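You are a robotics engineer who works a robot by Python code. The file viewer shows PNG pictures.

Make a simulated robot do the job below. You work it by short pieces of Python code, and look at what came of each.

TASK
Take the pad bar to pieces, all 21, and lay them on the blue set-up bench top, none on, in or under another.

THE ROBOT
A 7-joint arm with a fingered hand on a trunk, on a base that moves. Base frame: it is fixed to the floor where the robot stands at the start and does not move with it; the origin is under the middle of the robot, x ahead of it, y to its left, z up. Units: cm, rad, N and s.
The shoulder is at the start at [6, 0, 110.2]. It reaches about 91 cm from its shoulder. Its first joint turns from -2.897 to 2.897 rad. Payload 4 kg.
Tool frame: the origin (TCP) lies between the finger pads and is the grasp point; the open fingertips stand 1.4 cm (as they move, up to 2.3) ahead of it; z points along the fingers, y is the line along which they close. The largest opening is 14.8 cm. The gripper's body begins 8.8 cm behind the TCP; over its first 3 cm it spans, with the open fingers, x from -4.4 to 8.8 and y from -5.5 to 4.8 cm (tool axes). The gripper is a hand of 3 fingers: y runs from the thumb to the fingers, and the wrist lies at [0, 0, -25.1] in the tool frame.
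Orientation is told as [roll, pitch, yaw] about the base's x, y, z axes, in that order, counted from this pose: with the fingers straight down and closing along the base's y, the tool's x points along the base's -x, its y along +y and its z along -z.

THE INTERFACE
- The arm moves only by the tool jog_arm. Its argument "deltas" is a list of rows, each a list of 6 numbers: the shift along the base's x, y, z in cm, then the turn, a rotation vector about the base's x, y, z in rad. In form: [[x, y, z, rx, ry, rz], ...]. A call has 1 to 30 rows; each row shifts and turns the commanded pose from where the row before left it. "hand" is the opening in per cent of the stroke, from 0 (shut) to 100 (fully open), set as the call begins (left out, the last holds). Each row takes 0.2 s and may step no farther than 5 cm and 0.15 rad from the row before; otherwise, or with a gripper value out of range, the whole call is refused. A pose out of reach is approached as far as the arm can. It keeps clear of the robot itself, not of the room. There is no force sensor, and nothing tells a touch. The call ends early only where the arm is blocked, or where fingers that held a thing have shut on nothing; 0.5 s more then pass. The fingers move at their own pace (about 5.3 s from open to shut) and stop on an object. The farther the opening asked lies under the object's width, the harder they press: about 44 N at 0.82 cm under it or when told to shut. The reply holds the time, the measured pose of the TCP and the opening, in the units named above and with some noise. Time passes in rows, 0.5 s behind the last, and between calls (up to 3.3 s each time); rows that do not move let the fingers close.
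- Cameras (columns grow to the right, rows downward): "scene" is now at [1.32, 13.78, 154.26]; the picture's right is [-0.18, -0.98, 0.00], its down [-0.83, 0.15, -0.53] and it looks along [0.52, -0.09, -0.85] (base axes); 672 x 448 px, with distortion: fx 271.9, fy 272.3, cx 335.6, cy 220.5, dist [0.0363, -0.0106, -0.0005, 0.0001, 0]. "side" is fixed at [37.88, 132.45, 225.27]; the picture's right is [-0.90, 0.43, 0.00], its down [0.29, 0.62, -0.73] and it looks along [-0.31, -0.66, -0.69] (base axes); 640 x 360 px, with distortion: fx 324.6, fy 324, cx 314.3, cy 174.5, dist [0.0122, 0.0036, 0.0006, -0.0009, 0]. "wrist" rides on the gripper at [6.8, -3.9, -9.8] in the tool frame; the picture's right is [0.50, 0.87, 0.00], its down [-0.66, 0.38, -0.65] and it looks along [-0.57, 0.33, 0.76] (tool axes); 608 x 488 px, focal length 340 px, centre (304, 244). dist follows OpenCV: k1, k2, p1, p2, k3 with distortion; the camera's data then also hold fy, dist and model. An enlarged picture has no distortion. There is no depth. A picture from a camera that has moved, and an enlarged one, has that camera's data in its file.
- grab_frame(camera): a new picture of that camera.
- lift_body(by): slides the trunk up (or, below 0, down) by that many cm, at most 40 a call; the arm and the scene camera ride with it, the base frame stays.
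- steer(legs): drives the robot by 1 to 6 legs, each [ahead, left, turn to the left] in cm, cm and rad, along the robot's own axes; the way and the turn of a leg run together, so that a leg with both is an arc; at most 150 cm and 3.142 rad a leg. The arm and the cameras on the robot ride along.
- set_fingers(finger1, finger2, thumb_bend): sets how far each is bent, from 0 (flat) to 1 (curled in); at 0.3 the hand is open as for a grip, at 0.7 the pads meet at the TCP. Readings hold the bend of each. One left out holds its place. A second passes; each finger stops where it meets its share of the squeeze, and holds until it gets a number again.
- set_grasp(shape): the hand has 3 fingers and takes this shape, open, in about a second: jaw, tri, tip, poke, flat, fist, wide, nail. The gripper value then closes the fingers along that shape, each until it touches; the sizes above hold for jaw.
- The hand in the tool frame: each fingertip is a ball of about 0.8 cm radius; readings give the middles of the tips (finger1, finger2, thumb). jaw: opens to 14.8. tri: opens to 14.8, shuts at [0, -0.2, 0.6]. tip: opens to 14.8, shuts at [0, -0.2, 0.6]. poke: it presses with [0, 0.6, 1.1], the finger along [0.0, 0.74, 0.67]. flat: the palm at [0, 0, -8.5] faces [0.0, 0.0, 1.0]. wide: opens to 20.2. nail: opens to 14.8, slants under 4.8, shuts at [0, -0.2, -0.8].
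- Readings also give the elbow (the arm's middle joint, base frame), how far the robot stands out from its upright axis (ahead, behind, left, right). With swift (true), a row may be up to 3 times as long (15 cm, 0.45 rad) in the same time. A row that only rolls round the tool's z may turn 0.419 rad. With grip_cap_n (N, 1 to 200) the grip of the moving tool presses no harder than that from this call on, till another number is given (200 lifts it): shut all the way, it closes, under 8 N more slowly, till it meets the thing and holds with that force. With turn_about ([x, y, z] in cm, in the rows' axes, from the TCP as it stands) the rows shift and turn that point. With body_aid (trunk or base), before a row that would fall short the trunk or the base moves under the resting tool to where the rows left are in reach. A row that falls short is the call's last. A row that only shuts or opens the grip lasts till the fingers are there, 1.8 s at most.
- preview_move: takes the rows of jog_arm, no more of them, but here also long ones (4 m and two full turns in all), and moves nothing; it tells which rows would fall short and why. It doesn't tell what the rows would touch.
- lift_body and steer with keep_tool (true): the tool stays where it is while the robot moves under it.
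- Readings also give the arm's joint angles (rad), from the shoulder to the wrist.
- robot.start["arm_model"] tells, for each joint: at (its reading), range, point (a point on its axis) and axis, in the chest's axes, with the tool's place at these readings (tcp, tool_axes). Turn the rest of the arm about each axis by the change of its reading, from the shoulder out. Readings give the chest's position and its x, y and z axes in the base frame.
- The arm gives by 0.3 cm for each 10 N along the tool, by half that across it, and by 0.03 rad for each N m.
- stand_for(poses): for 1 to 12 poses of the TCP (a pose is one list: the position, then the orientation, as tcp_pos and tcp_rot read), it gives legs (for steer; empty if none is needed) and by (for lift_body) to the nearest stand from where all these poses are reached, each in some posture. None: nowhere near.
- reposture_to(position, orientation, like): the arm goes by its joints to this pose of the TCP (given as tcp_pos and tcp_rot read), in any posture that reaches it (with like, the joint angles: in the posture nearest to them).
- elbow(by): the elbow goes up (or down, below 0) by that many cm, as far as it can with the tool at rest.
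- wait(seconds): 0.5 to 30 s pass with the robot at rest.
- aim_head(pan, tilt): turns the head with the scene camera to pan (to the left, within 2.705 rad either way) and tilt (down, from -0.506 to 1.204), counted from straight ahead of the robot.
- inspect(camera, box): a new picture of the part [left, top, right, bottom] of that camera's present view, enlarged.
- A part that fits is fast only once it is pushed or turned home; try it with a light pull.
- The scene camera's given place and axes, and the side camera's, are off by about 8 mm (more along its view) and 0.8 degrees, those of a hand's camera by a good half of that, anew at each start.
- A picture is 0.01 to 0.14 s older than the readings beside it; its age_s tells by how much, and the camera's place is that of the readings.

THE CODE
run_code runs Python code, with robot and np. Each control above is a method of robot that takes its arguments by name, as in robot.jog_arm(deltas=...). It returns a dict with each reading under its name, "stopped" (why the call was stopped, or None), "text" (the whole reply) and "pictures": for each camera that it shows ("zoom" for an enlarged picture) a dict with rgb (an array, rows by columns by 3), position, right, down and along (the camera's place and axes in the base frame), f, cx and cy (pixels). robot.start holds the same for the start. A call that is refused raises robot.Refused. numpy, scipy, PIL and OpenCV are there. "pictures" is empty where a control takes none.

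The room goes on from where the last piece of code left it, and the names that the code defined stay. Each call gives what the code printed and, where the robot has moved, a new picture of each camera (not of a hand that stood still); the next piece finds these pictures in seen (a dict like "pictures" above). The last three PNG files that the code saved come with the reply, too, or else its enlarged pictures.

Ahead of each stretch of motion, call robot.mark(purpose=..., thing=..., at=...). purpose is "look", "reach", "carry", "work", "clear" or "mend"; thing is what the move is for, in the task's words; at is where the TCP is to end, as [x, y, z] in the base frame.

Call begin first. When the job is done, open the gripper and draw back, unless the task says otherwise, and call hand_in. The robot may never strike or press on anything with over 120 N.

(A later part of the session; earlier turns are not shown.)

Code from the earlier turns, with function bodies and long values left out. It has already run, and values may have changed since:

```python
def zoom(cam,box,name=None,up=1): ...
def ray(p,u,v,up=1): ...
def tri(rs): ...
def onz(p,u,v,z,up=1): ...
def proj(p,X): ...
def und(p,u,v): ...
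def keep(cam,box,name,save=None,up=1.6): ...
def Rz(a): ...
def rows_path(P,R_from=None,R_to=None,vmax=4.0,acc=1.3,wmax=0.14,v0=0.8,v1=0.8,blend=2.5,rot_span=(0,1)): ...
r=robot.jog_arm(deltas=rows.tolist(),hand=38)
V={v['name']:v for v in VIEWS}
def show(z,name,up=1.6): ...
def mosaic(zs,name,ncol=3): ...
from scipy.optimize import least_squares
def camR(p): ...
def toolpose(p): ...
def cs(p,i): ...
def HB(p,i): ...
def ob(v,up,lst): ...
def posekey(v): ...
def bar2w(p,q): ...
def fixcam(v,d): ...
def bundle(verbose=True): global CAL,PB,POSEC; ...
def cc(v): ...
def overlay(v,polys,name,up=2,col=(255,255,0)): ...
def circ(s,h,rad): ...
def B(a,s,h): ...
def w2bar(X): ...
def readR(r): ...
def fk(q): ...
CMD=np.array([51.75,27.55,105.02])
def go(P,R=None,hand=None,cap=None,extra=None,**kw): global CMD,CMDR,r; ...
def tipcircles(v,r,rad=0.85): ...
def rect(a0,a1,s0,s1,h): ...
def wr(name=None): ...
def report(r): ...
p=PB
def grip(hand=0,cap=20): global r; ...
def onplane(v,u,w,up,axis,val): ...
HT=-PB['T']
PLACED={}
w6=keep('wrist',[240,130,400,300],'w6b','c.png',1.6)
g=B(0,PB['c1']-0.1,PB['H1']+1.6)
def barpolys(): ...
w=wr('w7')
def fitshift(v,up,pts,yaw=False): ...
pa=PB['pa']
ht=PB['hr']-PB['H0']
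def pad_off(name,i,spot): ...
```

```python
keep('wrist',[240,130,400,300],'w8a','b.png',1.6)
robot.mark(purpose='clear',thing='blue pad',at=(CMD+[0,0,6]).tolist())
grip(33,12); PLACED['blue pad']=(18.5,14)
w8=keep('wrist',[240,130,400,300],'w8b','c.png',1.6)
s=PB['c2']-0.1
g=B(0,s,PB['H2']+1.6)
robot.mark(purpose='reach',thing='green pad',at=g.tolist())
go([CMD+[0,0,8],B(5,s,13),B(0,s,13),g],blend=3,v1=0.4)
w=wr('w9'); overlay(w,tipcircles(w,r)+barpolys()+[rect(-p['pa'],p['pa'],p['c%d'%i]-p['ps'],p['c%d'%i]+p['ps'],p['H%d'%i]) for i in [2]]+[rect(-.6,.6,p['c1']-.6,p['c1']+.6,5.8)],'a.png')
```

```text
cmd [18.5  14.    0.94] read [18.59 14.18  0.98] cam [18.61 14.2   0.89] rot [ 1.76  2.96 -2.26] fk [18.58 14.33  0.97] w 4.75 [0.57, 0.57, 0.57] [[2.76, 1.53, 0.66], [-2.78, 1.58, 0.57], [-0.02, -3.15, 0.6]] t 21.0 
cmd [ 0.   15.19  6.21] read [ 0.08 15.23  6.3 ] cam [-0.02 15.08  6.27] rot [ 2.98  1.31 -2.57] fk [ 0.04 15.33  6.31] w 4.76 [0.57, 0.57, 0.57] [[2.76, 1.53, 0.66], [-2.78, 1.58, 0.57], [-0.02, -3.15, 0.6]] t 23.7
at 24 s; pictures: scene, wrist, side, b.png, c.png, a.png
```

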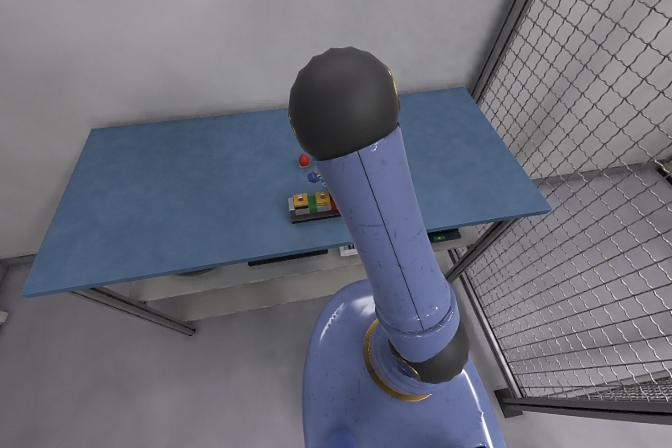

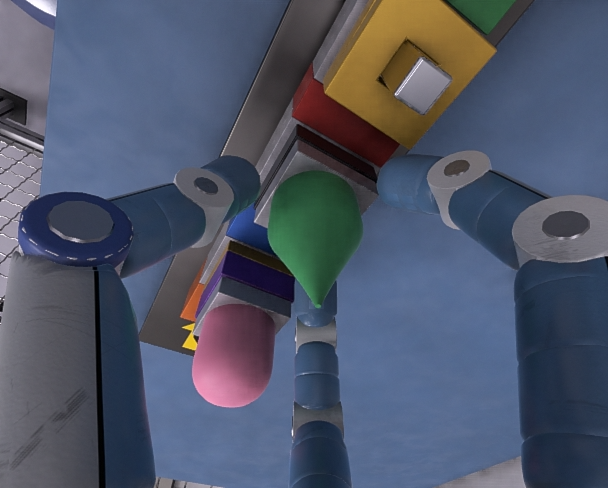

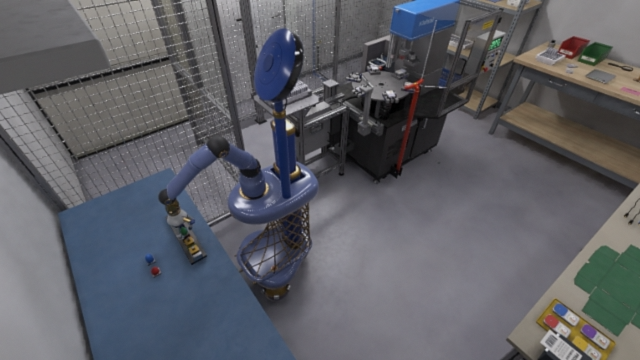

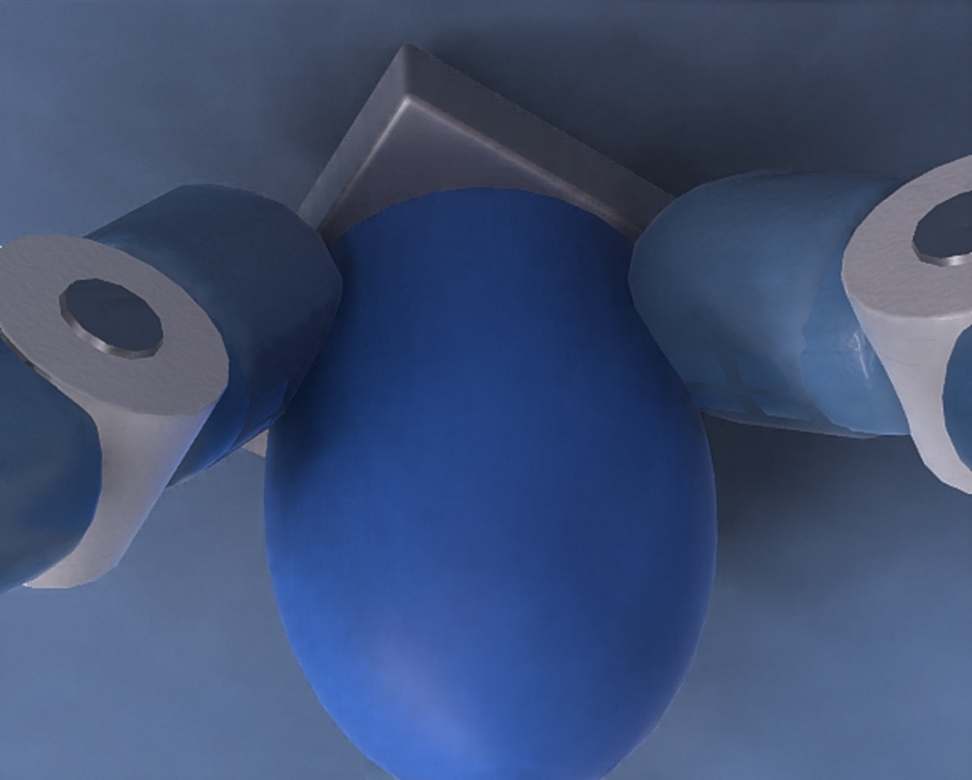

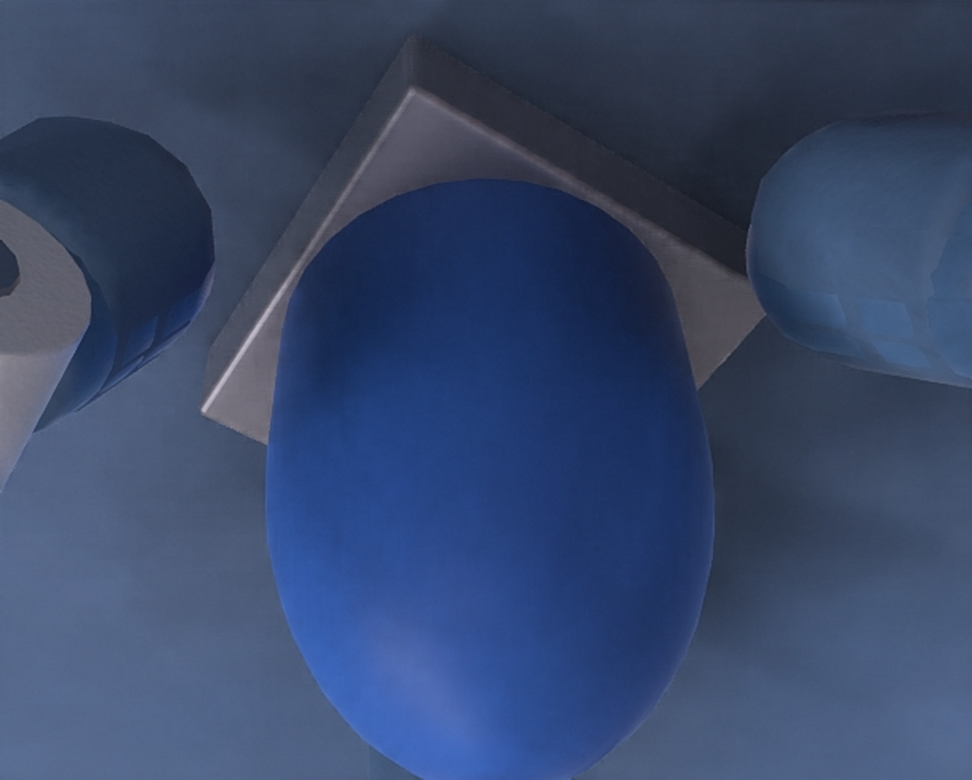

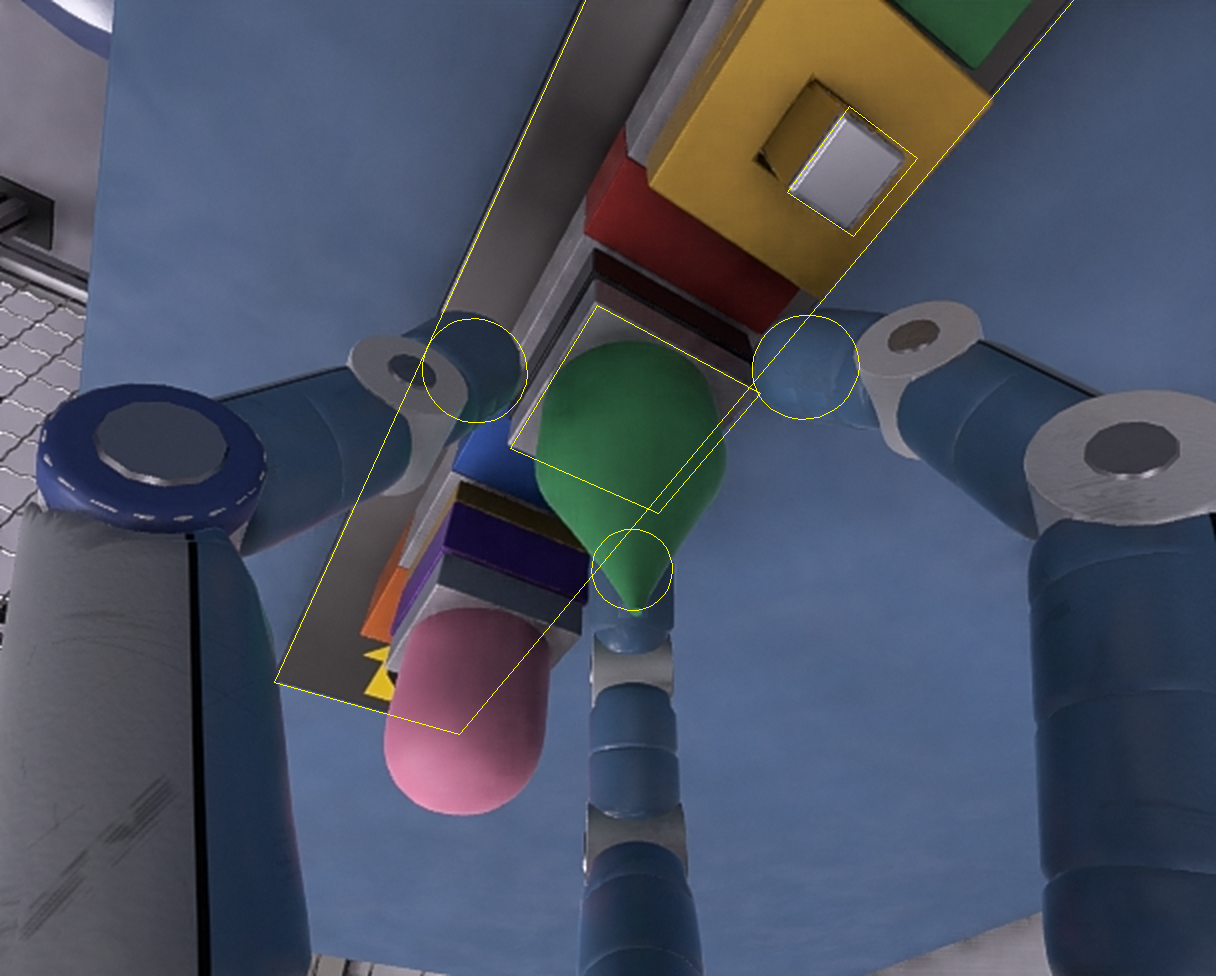

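```python
HT=-1.63
def pad_off(name,i,spot):
    grip(0,12); assert 2.5<r['gripper_width']<3.6
    g=B(*spot,HT+2.48); s=w2bar(CMD)[1]
    robot.mark(purpose='carry',thing=name,at=g.tolist())
    go([B(0,s,12.2),B(7,s,11.5),B(*spot,7),g],blend=3,v0=0.3,v1=0.15,acc=0.8)
    assert 2.5<r['gripper_width']<3.6
    show(wr(),'b.png',1)
    robot.mark(purpose='clear',thing=name,at=(CMD+[0,0,6]).tolist())
    grip(33,12); PLACED[name]=spot
    show(wr(),'c.png',1)
pad_off('green pad',2,(18.5,22))
s=PB['c3']-0.05
g=B(0,s,PB['H3']+1.6)
robot.mark(purpose='reach',thing='pink pad',at=g.tolist())
go([CMD+[0,0,8.5],B(5,s,13.3),B(0,s,13.3),g],blend=3,v1=0.4)
w=wr('w10'); overlay(w,tipcircles(w,r)+barpolys()+[rect(-p['pa'],p['pa'],p['c%d'%i]-p['ps'],p['c%d'%i]+p['ps'],p['H%d'%i]) for i in [3]]+[rect(-.6,.6,p['c2']-.6,p['c2']+.6,5.8)],'a.png')
```

```text
cmd [ 0.   15.19  6.21] read [ 0.09 15.22  6.25] cam [-0.01 15.07  6.22] rot [ 3.15  1.16 -2.44] fk [ 0.07 15.26  6.28] w 2.97 [0.63, 0.62, 0.62] [[1.81, 1.01, 0.48], [-1.94, 1.05, 0.54], [0.05, -2.17, 0.49]] t 25.0 
cmd [18.5  22.    0.85] read [18.56 22.11  0.88] cam [18.4  21.97  0.85] rot [ 3.98  2.99 -2.75] fk [18.52 22.31  0.91] w 2.98 [0.63, 0.62, 0.62] [[1.81, 1.01, 0.48], [-1.94, 1.05, 0.54], [0.05, -2.17, 0.49]] t 28.0 
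cmd [18.5  22.    0.85] read [18.55 22.12  0.91] cam [18.39 21.98  0.87] rot [ 3.66  2.39 -2.94] fk [18.56 22.3   1.03] w 4.85 [0.57, 0.56, 0.57] [[2.81, 1.63, 0.57], [-2.78, 1.55, 0.62], [0.02, -3.22, 0.61]] t 29.4 
cmd [-0.   22.08  7.37] read [ 0.04 22.29  7.42] cam [-0.06 22.3   7.32] rot [ 2.19  1.93 -1.74] fk [ 0.04 22.35  7.49] w 4.87 [0.57, 0.56, 0.57] [[2.81, 1.63, 0.57], [-2.78, 1.55, 0.62], [0.02, -3.22, 0.61]] t 32.1
at 32 s; pictures: scene, wrist, side, b.png, c.png, a.png
```

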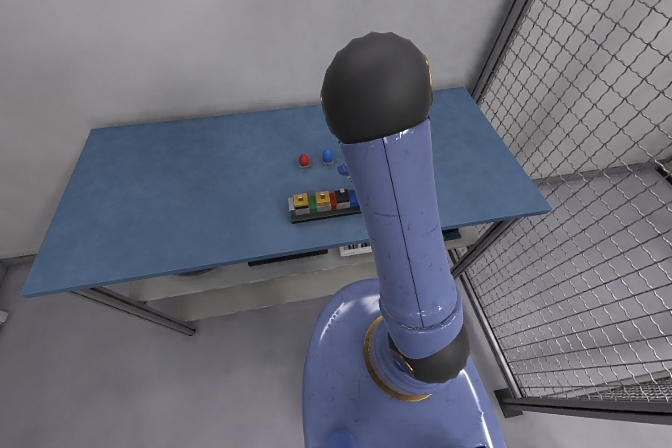

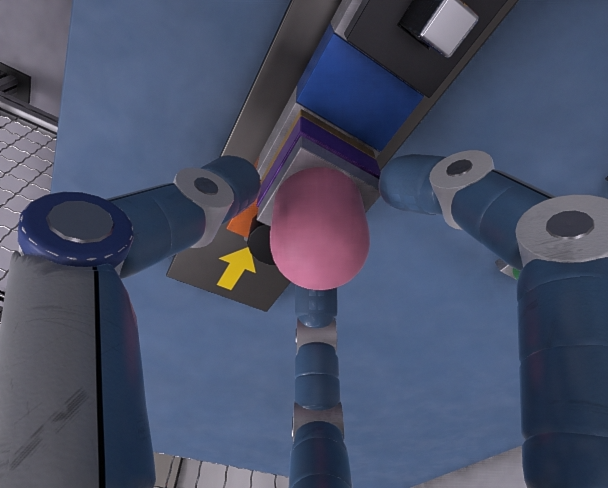

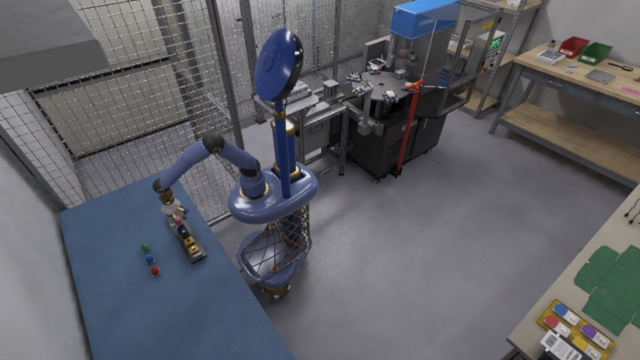

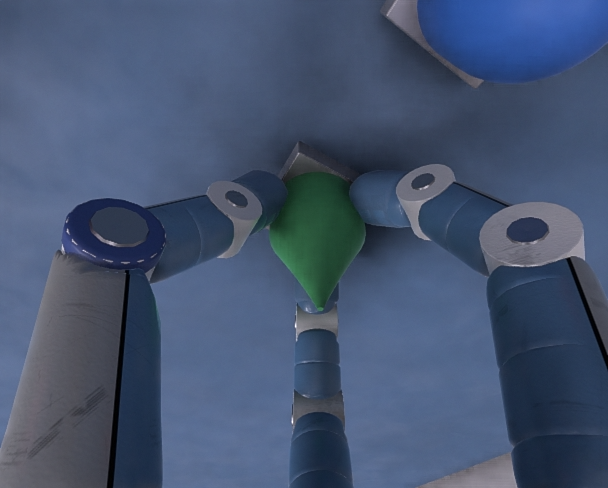

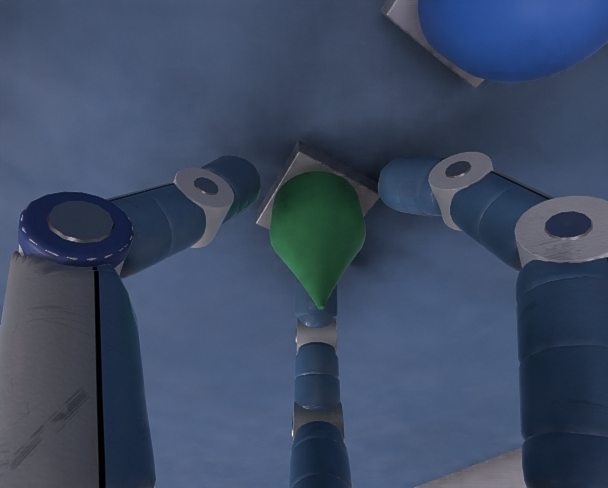

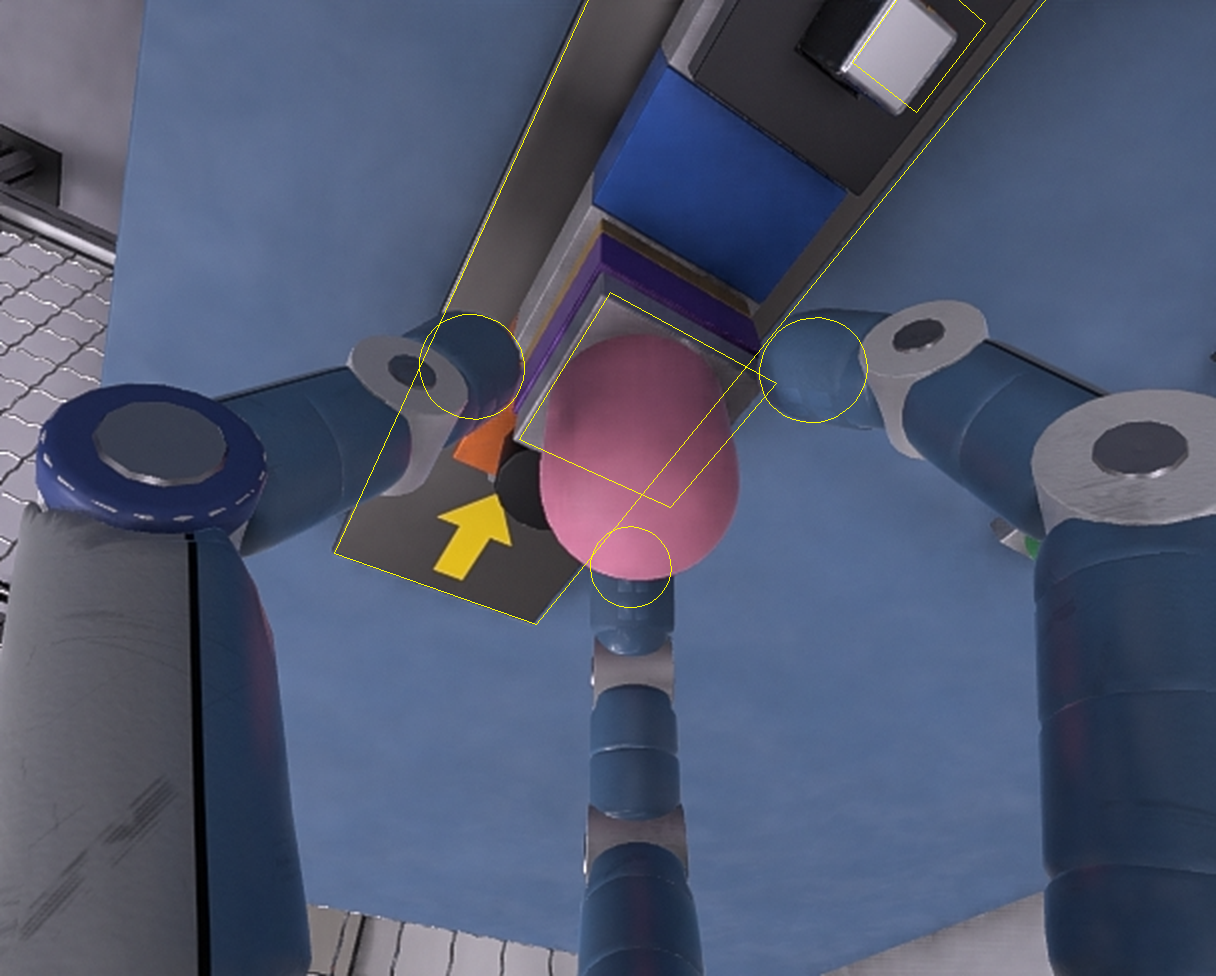

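```python
def bend(rr): return float(0.3+(8.2-rr)/18.5)
def fing(rf,rt,rf2=None):
    global r
    r=robot.set_fingers(finger1=bend(rf),finger2=bend(rf if rf2 is None else rf2),thumb_bend=bend(rt)); report(r); return r
name='pink pad'; spot=(18.5,30)
grip(0,12); assert 2.5<r['gripper_width']<3.6
g=B(*spot,HT+2.48); s=w2bar(CMD)[1]
robot.mark(purpose='carry',thing=name,at=g.tolist())
go([B(0,s,13),B(7,s,12.2),B(*spot,7),g],blend=3,v0=0.3,v1=0.15,acc=0.8)
assert 2.5<r['gripper_width']<3.6
show(wr(),'b.png',1)
robot.mark(purpose='clear',thing=name,at=(CMD+[0,0,6]).tolist())
fing(3.0,5.3); PLACED[name]=spot
V['s11']=keep('scene',[283,172,363,226],'s11','a.png',2)
V['d11']=keep('side',[160,212,226,262],'d11','c.png',2)
```

```text
cmd [-0.   22.08  7.37] read [ 0.05 22.29  7.41] cam [-0.06 22.3   7.32] rot [ 2.25  1.48 -1.93] fk [ 0.04 22.44  7.51] w 2.93 [0.62, 0.63, 0.62] [[1.95, 1.14, 0.6], [-1.88, 0.98, 0.68], [-0.02, -2.22, 0.56]] t 33.4 
cmd [18.5  30.    0.85] read [18.58 30.12  0.81] cam [18.36 30.11  0.85] rot [ 4.69  3.72 -1.85] fk [18.46 30.42  0.81] w 2.93 [0.62, 0.63, 0.62] [[1.83, 1.09, 0.59], [-1.93, 1.17, 0.56], [-0.04, -2.22, 0.47]] t 36.4 
cmd [18.5  30.    0.85] read [18.6  30.13  0.81] cam [18.38 30.11  0.85] rot [ 4.16  3.1  -1.79] fk [18.5  30.31  0.81] w 5.76 [0.58, 0.58, 0.46] [[2.65, 1.45, 0.66], [-2.59, 1.49, 0.64], [0.04, -5.32, 0.69]] t 37.7
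at 38 s; pictures: scene, wrist, side, b.png, a.png, c.png
```

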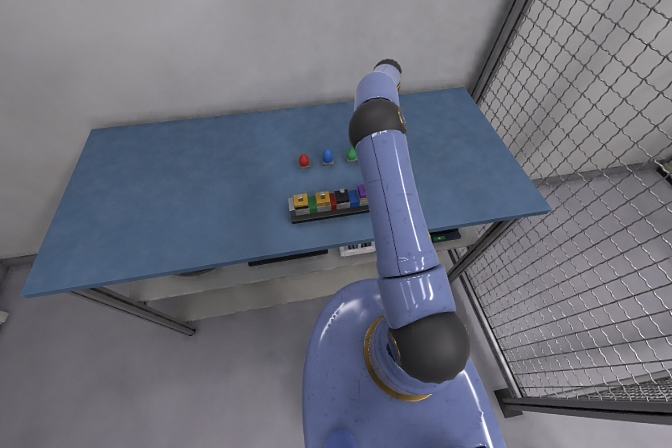

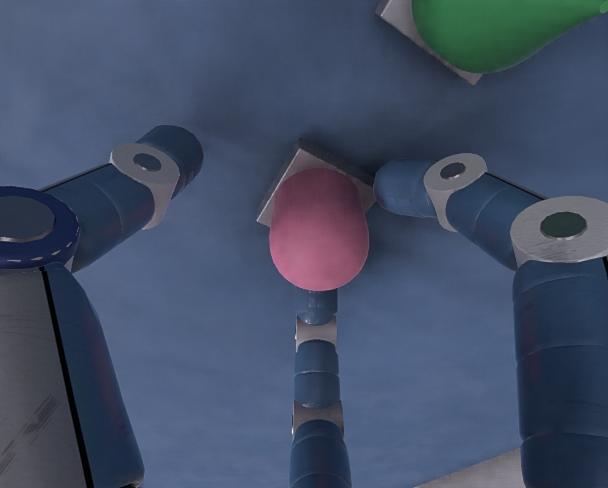

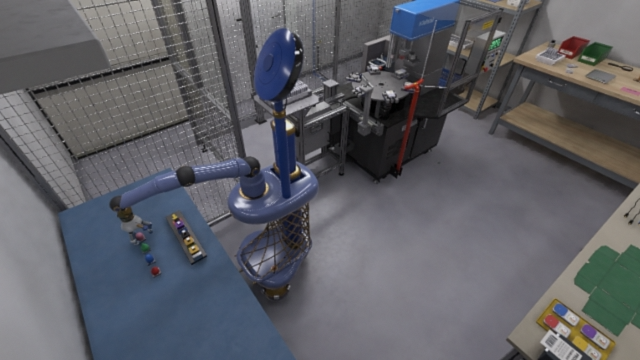

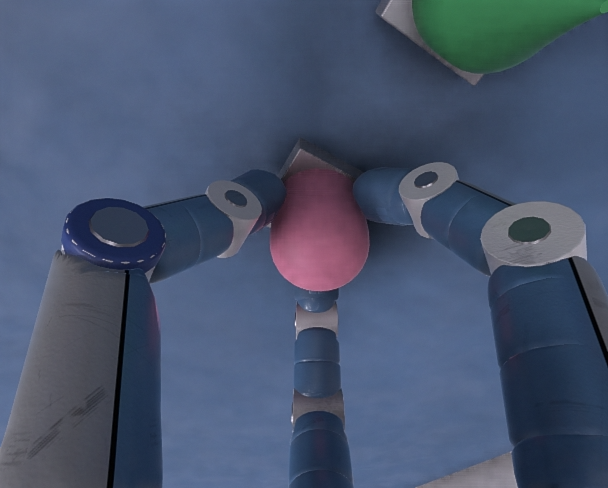

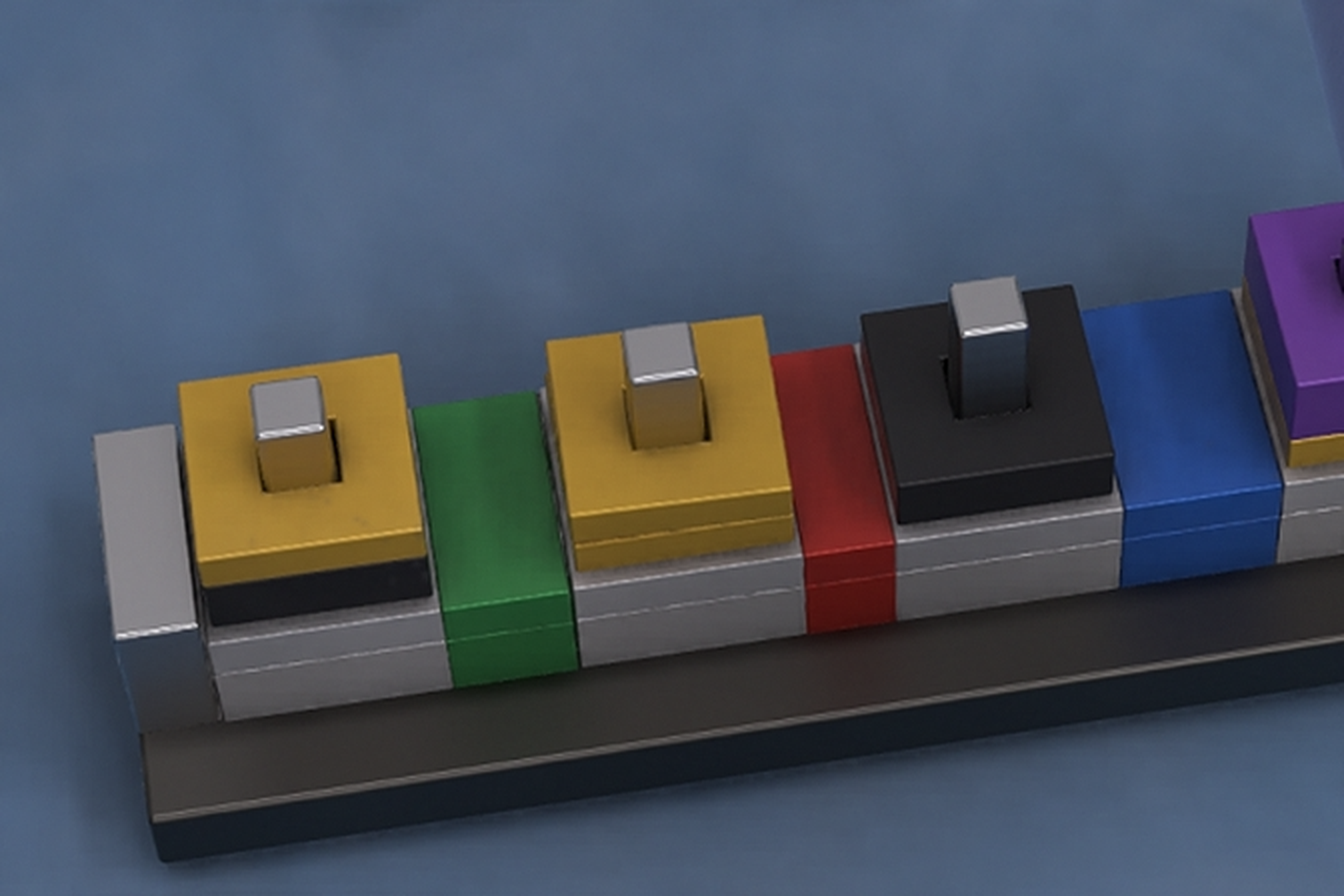

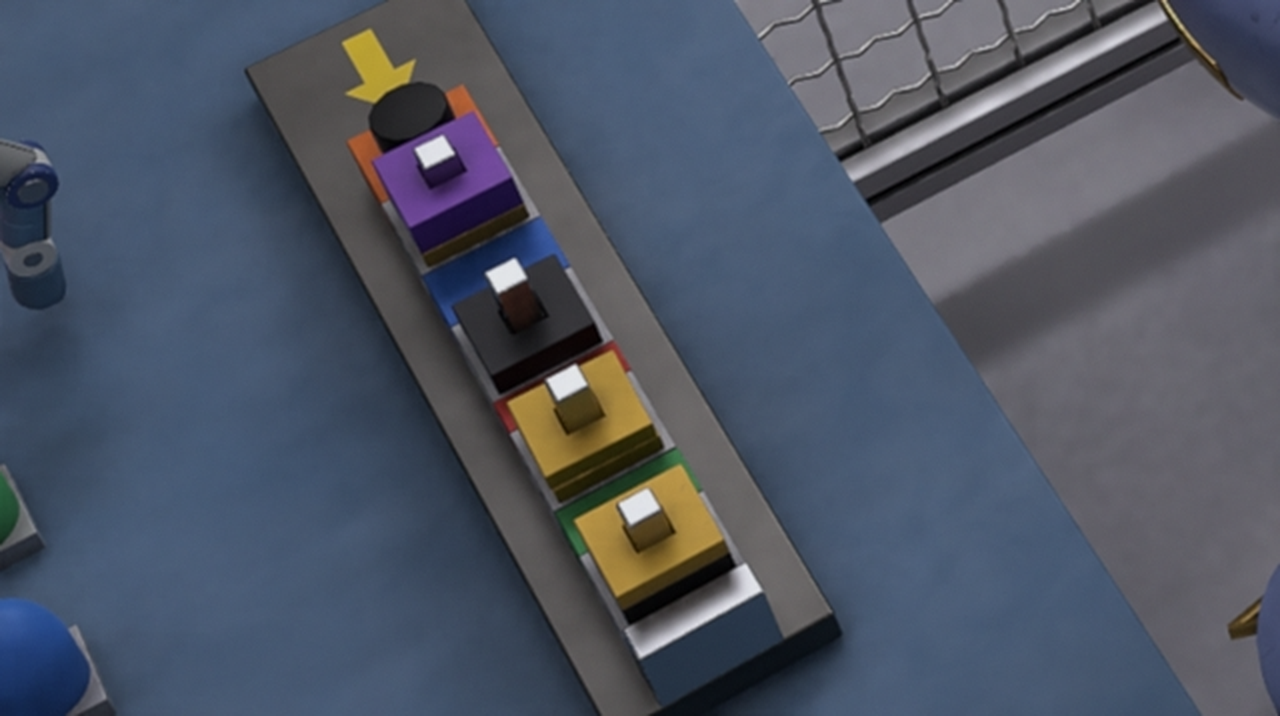

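```python
OFF=np.array([-0.02,-0.1,0])
def G(a,s,h): return B(*(np.array([a,s,h])+OFF))
YO=1.98
s=PB['c3']; g=G(YO,s,4.7)
robot.mark(purpose='reach',thing='purple plate',at=g.tolist())
go([CMD+[0,0,7.5],B(7,s+1.5,9.5),G(YO,s,9.5),g],blend=2.5,v1=0.3)
def shim_polys(i,h0,h1,da=0,ds=0):
    c=PB['c%d'%i]+ds; return [rect(da-1.88,da+1.88,c-1.88,c+1.88,h) for h in (h0,h1)]
w=wr('w12'); overlay(w,tipcircles(w,r)+barpolys()+shim_polys(3,3.2,4.76),'a.png')
V['w12z']=keep('wrist',[130,90,430,330],'w12z','b.png',2)
```

```text
cmd [ 1.96 22.03  4.7 ] read [ 1.9  22.18  4.62] cam [ 1.91 22.24  4.8 ] rot [ 3.11  3.07 -1.52] fk [ 1.95 22.33  4.77] w 5.9 [0.58, 0.58, 0.45] [[2.65, 1.45, 0.66], [-2.59, 1.49, 0.64], [0.03, -5.43, 0.59]] t 40.2
at 40 s; pictures: scene, wrist, side, a.png, b.png
```

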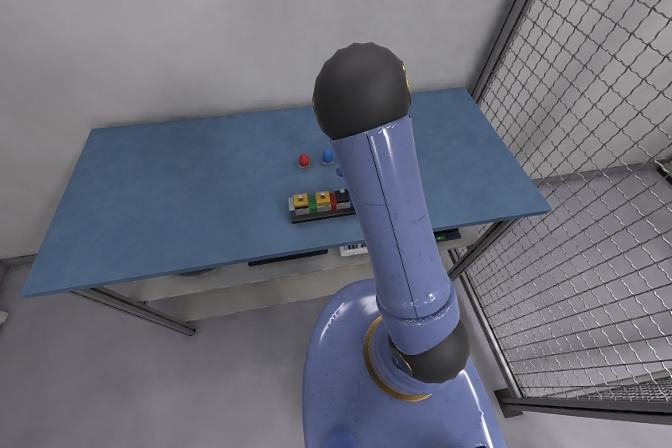

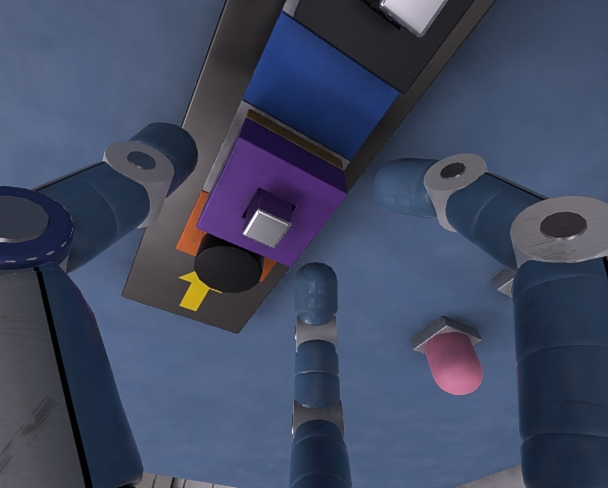

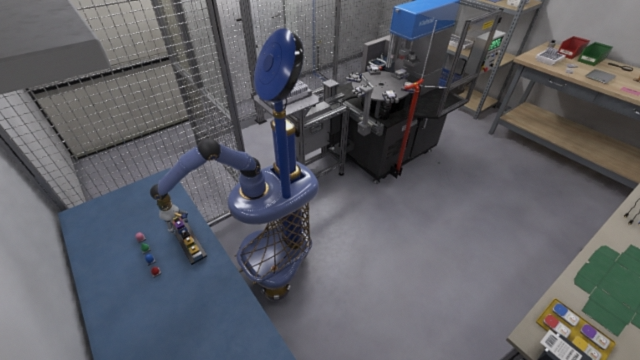

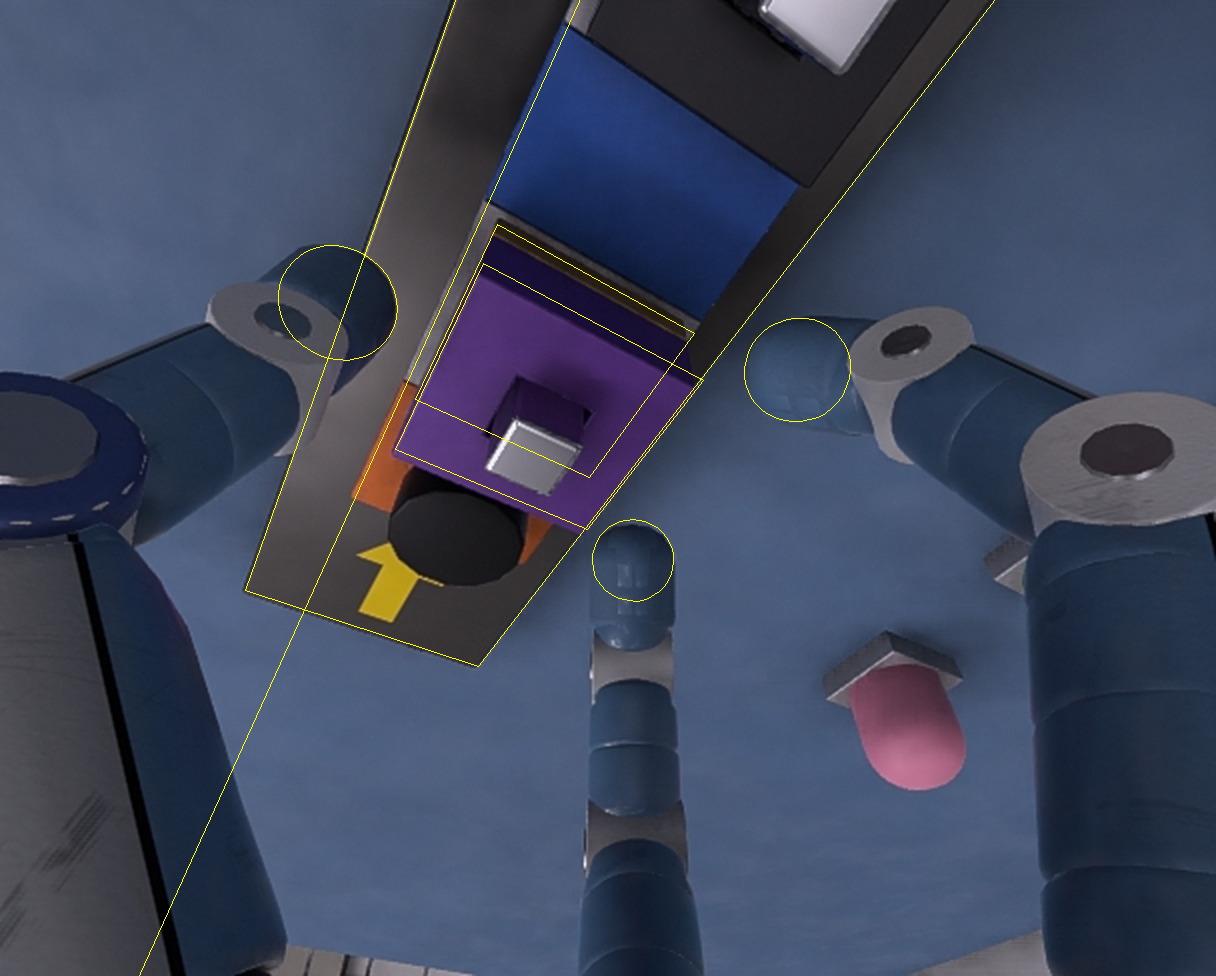

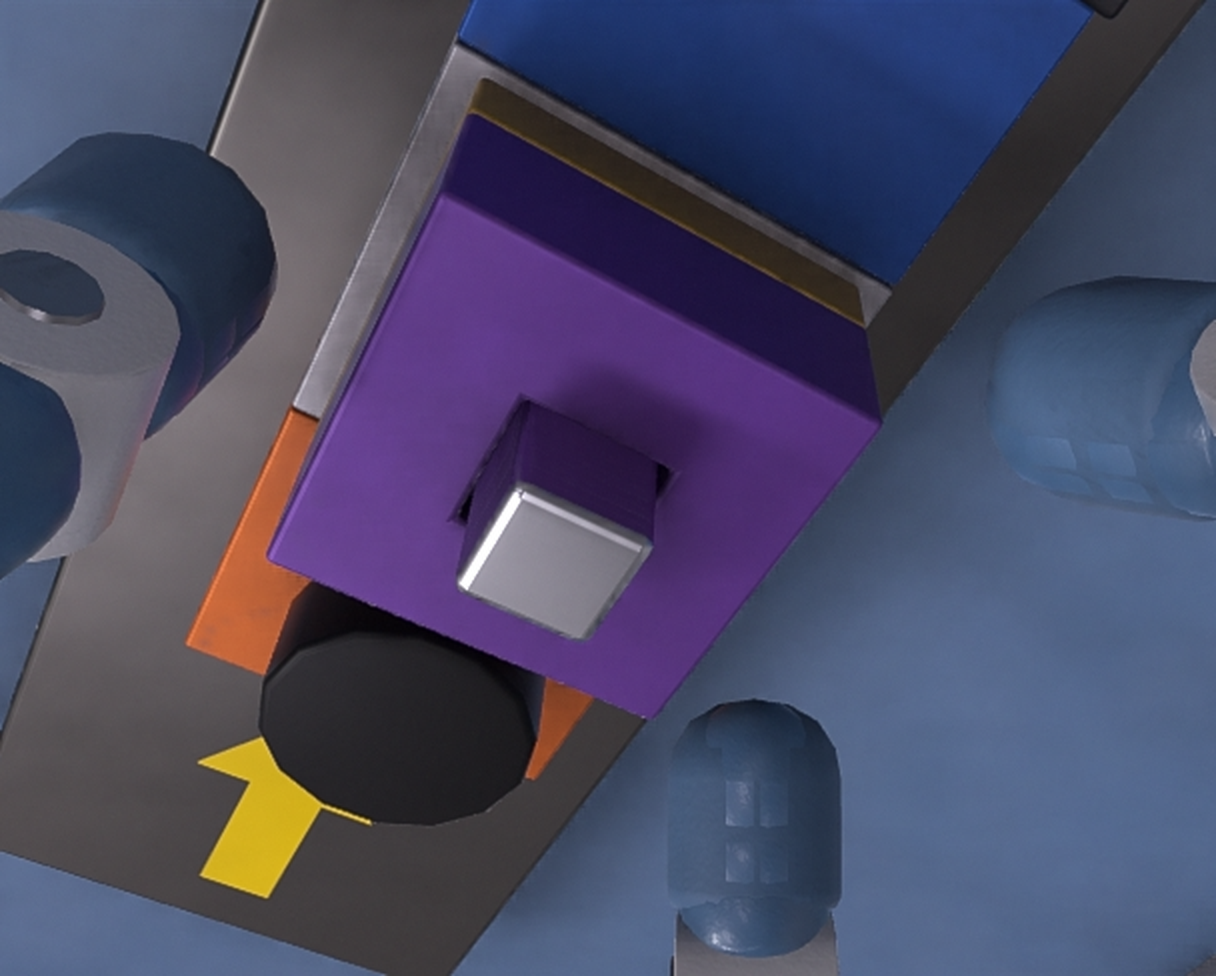

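```python
def intool(v,up,pts,yaw=True):
    # pts: (a,s,h) offsets from a reference point of the part; returns that point in the tool frame
    c=fixcam(v,CAL['wrist']); t,R=toolpose(v)
    Q=np.array([[-q[1],q[0],-q[2]] for q,_ in pts],float); U=(np.array([u for _,u in pts],float)+.5)/up-.5
    def f(x): return (proj(c,t+(Q@Rz(x[3] if yaw else 0).T+x[:3])@R.T)-U).ravel()
    s=least_squares(f,np.array([0,-2,0,0.])[:4 if yaw else 3]); return np.round(s.x,3).tolist(),round(np.abs(s.fun).max(),1)
e=1.88
print(intool(V['w12z'],2,[((-e,-e,0),(441,191)),((e,-e,0),(883,421)),((e,e,0),(650,719)),((-e,e,0),(266,559))]))
fing(1.0,4.2)
V['w13z']=keep('wrist',[130,90,430,330],'w13z','b.png',2)
print(r['text'])
```

```text
([-0.087, -1.93, 0.086, 0.0], np.float64(1.1))
cmd [ 1.96 22.03  4.7 ] read [ 2.03 22.25  4.73] cam [ 1.8  22.23  4.79] rot [ 2.33  3.9  -2.65] fk [ 1.86 22.35  4.72] w 3.83 [0.65, 0.65, 0.51] [[1.42, 0.82, 0.73], [-1.42, 0.89, 0.66], [0.02, -4.29, 0.58]] t 41.5 
clock: 41.5
tcp_pos: [57.66, 9.37, 92.36]
tcp_rot: [-0.003, 0.002, -1.366]
gripper_width: 3.83
shape: fingers
bend: [0.65, 0.65, 0.51]
fingertips: [[1.42, 0.82, 0.73], [-1.42, 0.89, 0.66], [0.02, -4.29, 0.58]]
joint angles: [-0.456, 0.586, -0.66, 1.88, 0.475, 0.841, -0.449]
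elbow: [31.95, 13.85, 136.52]
trunk travel left (down, up): [-53.7, 5.3]
robot x, y, heading: [7.76, 1.92, 0.201]
stands out: [55.7, 34.6, 32.5, 29.5]
chest position: [7.89, 1.55, 110.19]
chest axes: [[0.9789, 0.2043, 0.0001], [-0.2043, 0.9789, -0.0001], [-0.0001, 0.0, 1.0]]
head pan, tilt: [-0.176, 1.012]
at 41 s; pictures: scene, wrist, side, b.png
```

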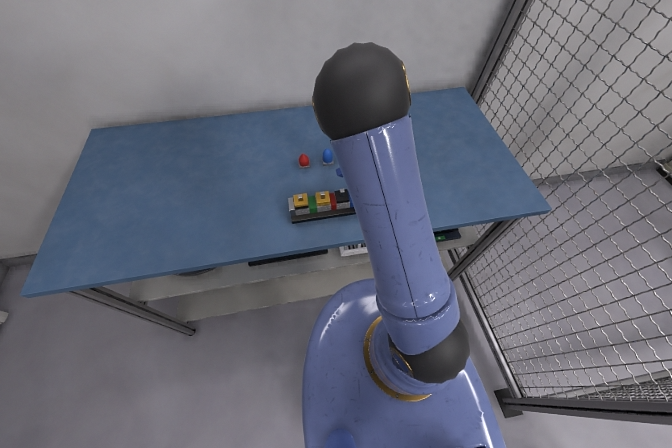

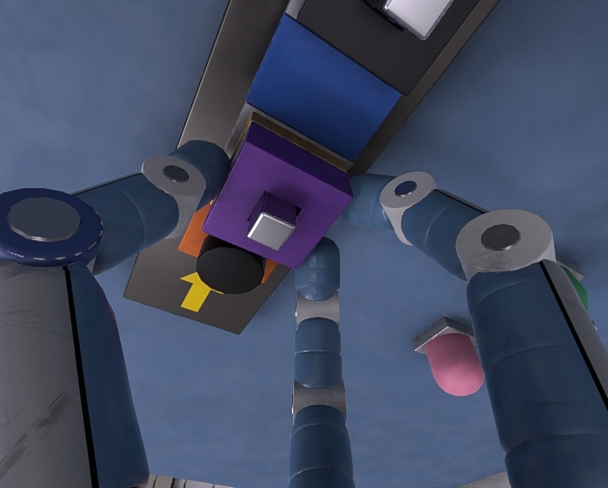

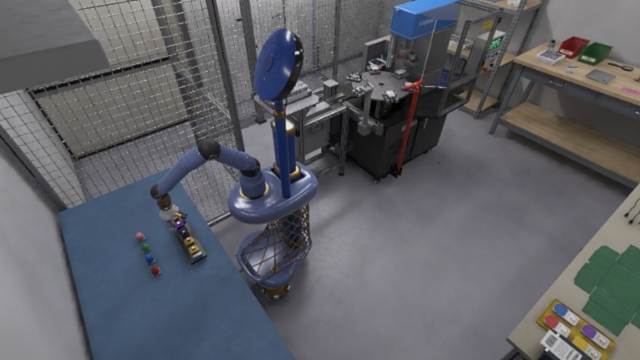

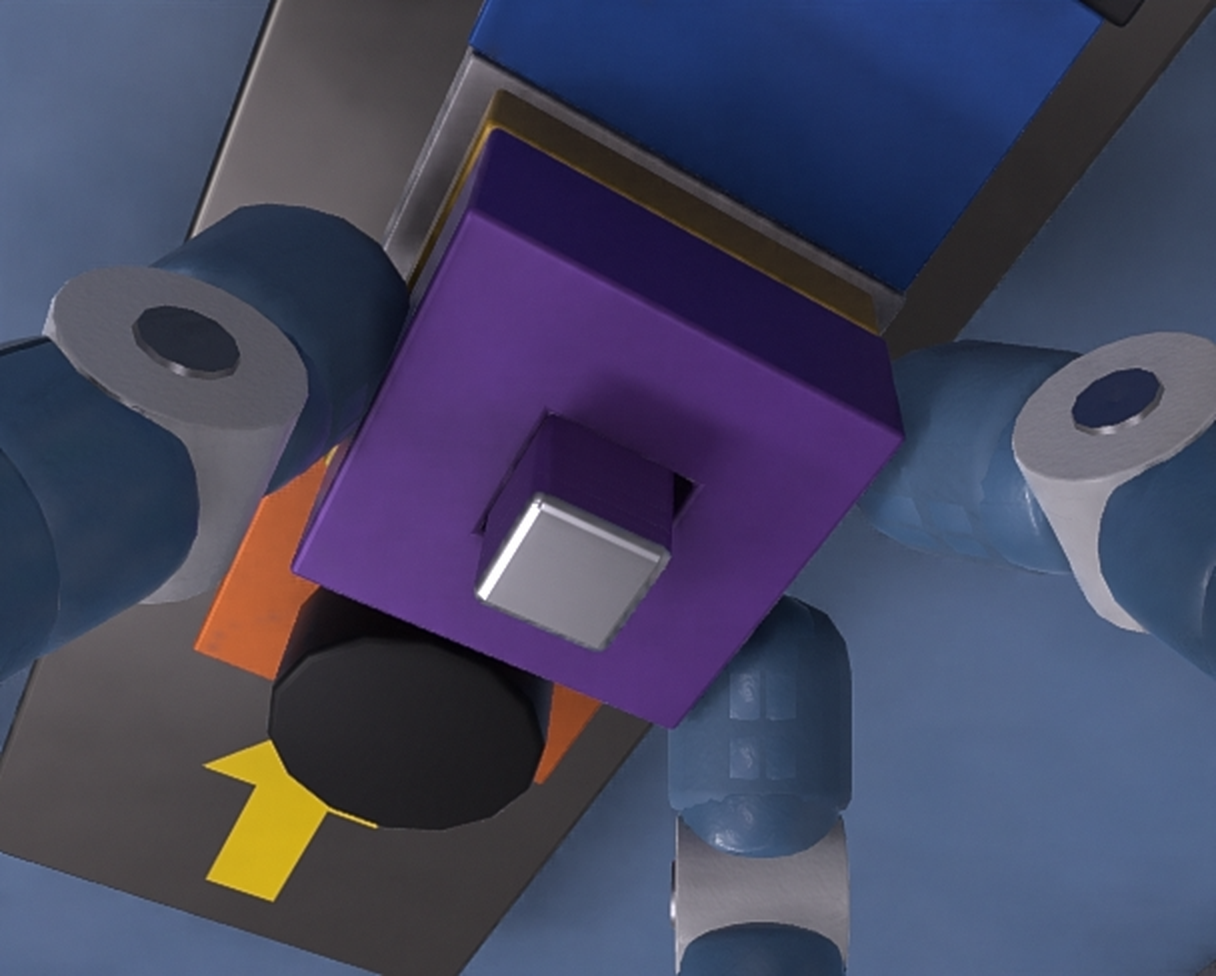

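```python
name='purple plate'; spot=(9.5,27); yo=1.74
g=G(spot[0]+yo,spot[1],HT+1.5)
robot.mark(purpose='carry',thing=name,at=g.tolist())
go([G(yo,s,5.0),G(yo,s,8.3)],blend=0.3,vmax=1.0,v0=0.3,acc=0.6)
V['w14z']=keep('wrist',[130,90,430,330],'w14z','b.png',2)
keep('side',[160,208,216,240],'tmp','c.png',1.6)
```

```text
cmd [ 1.72 22.03  8.3 ] read [ 1.79 22.25  8.44] cam [ 1.7  21.99  8.44] rot [3.55 1.81 0.22] fk [ 1.67 22.31  8.43] w 3.58 [0.7, 0.69, 0.5] [[0.81, 0.49, 0.48], [-0.87, 0.47, 0.56], [0.01, -4.52, 0.55]] t 42.9
at 43 s; pictures: scene, wrist, side, b.png, c.png
```

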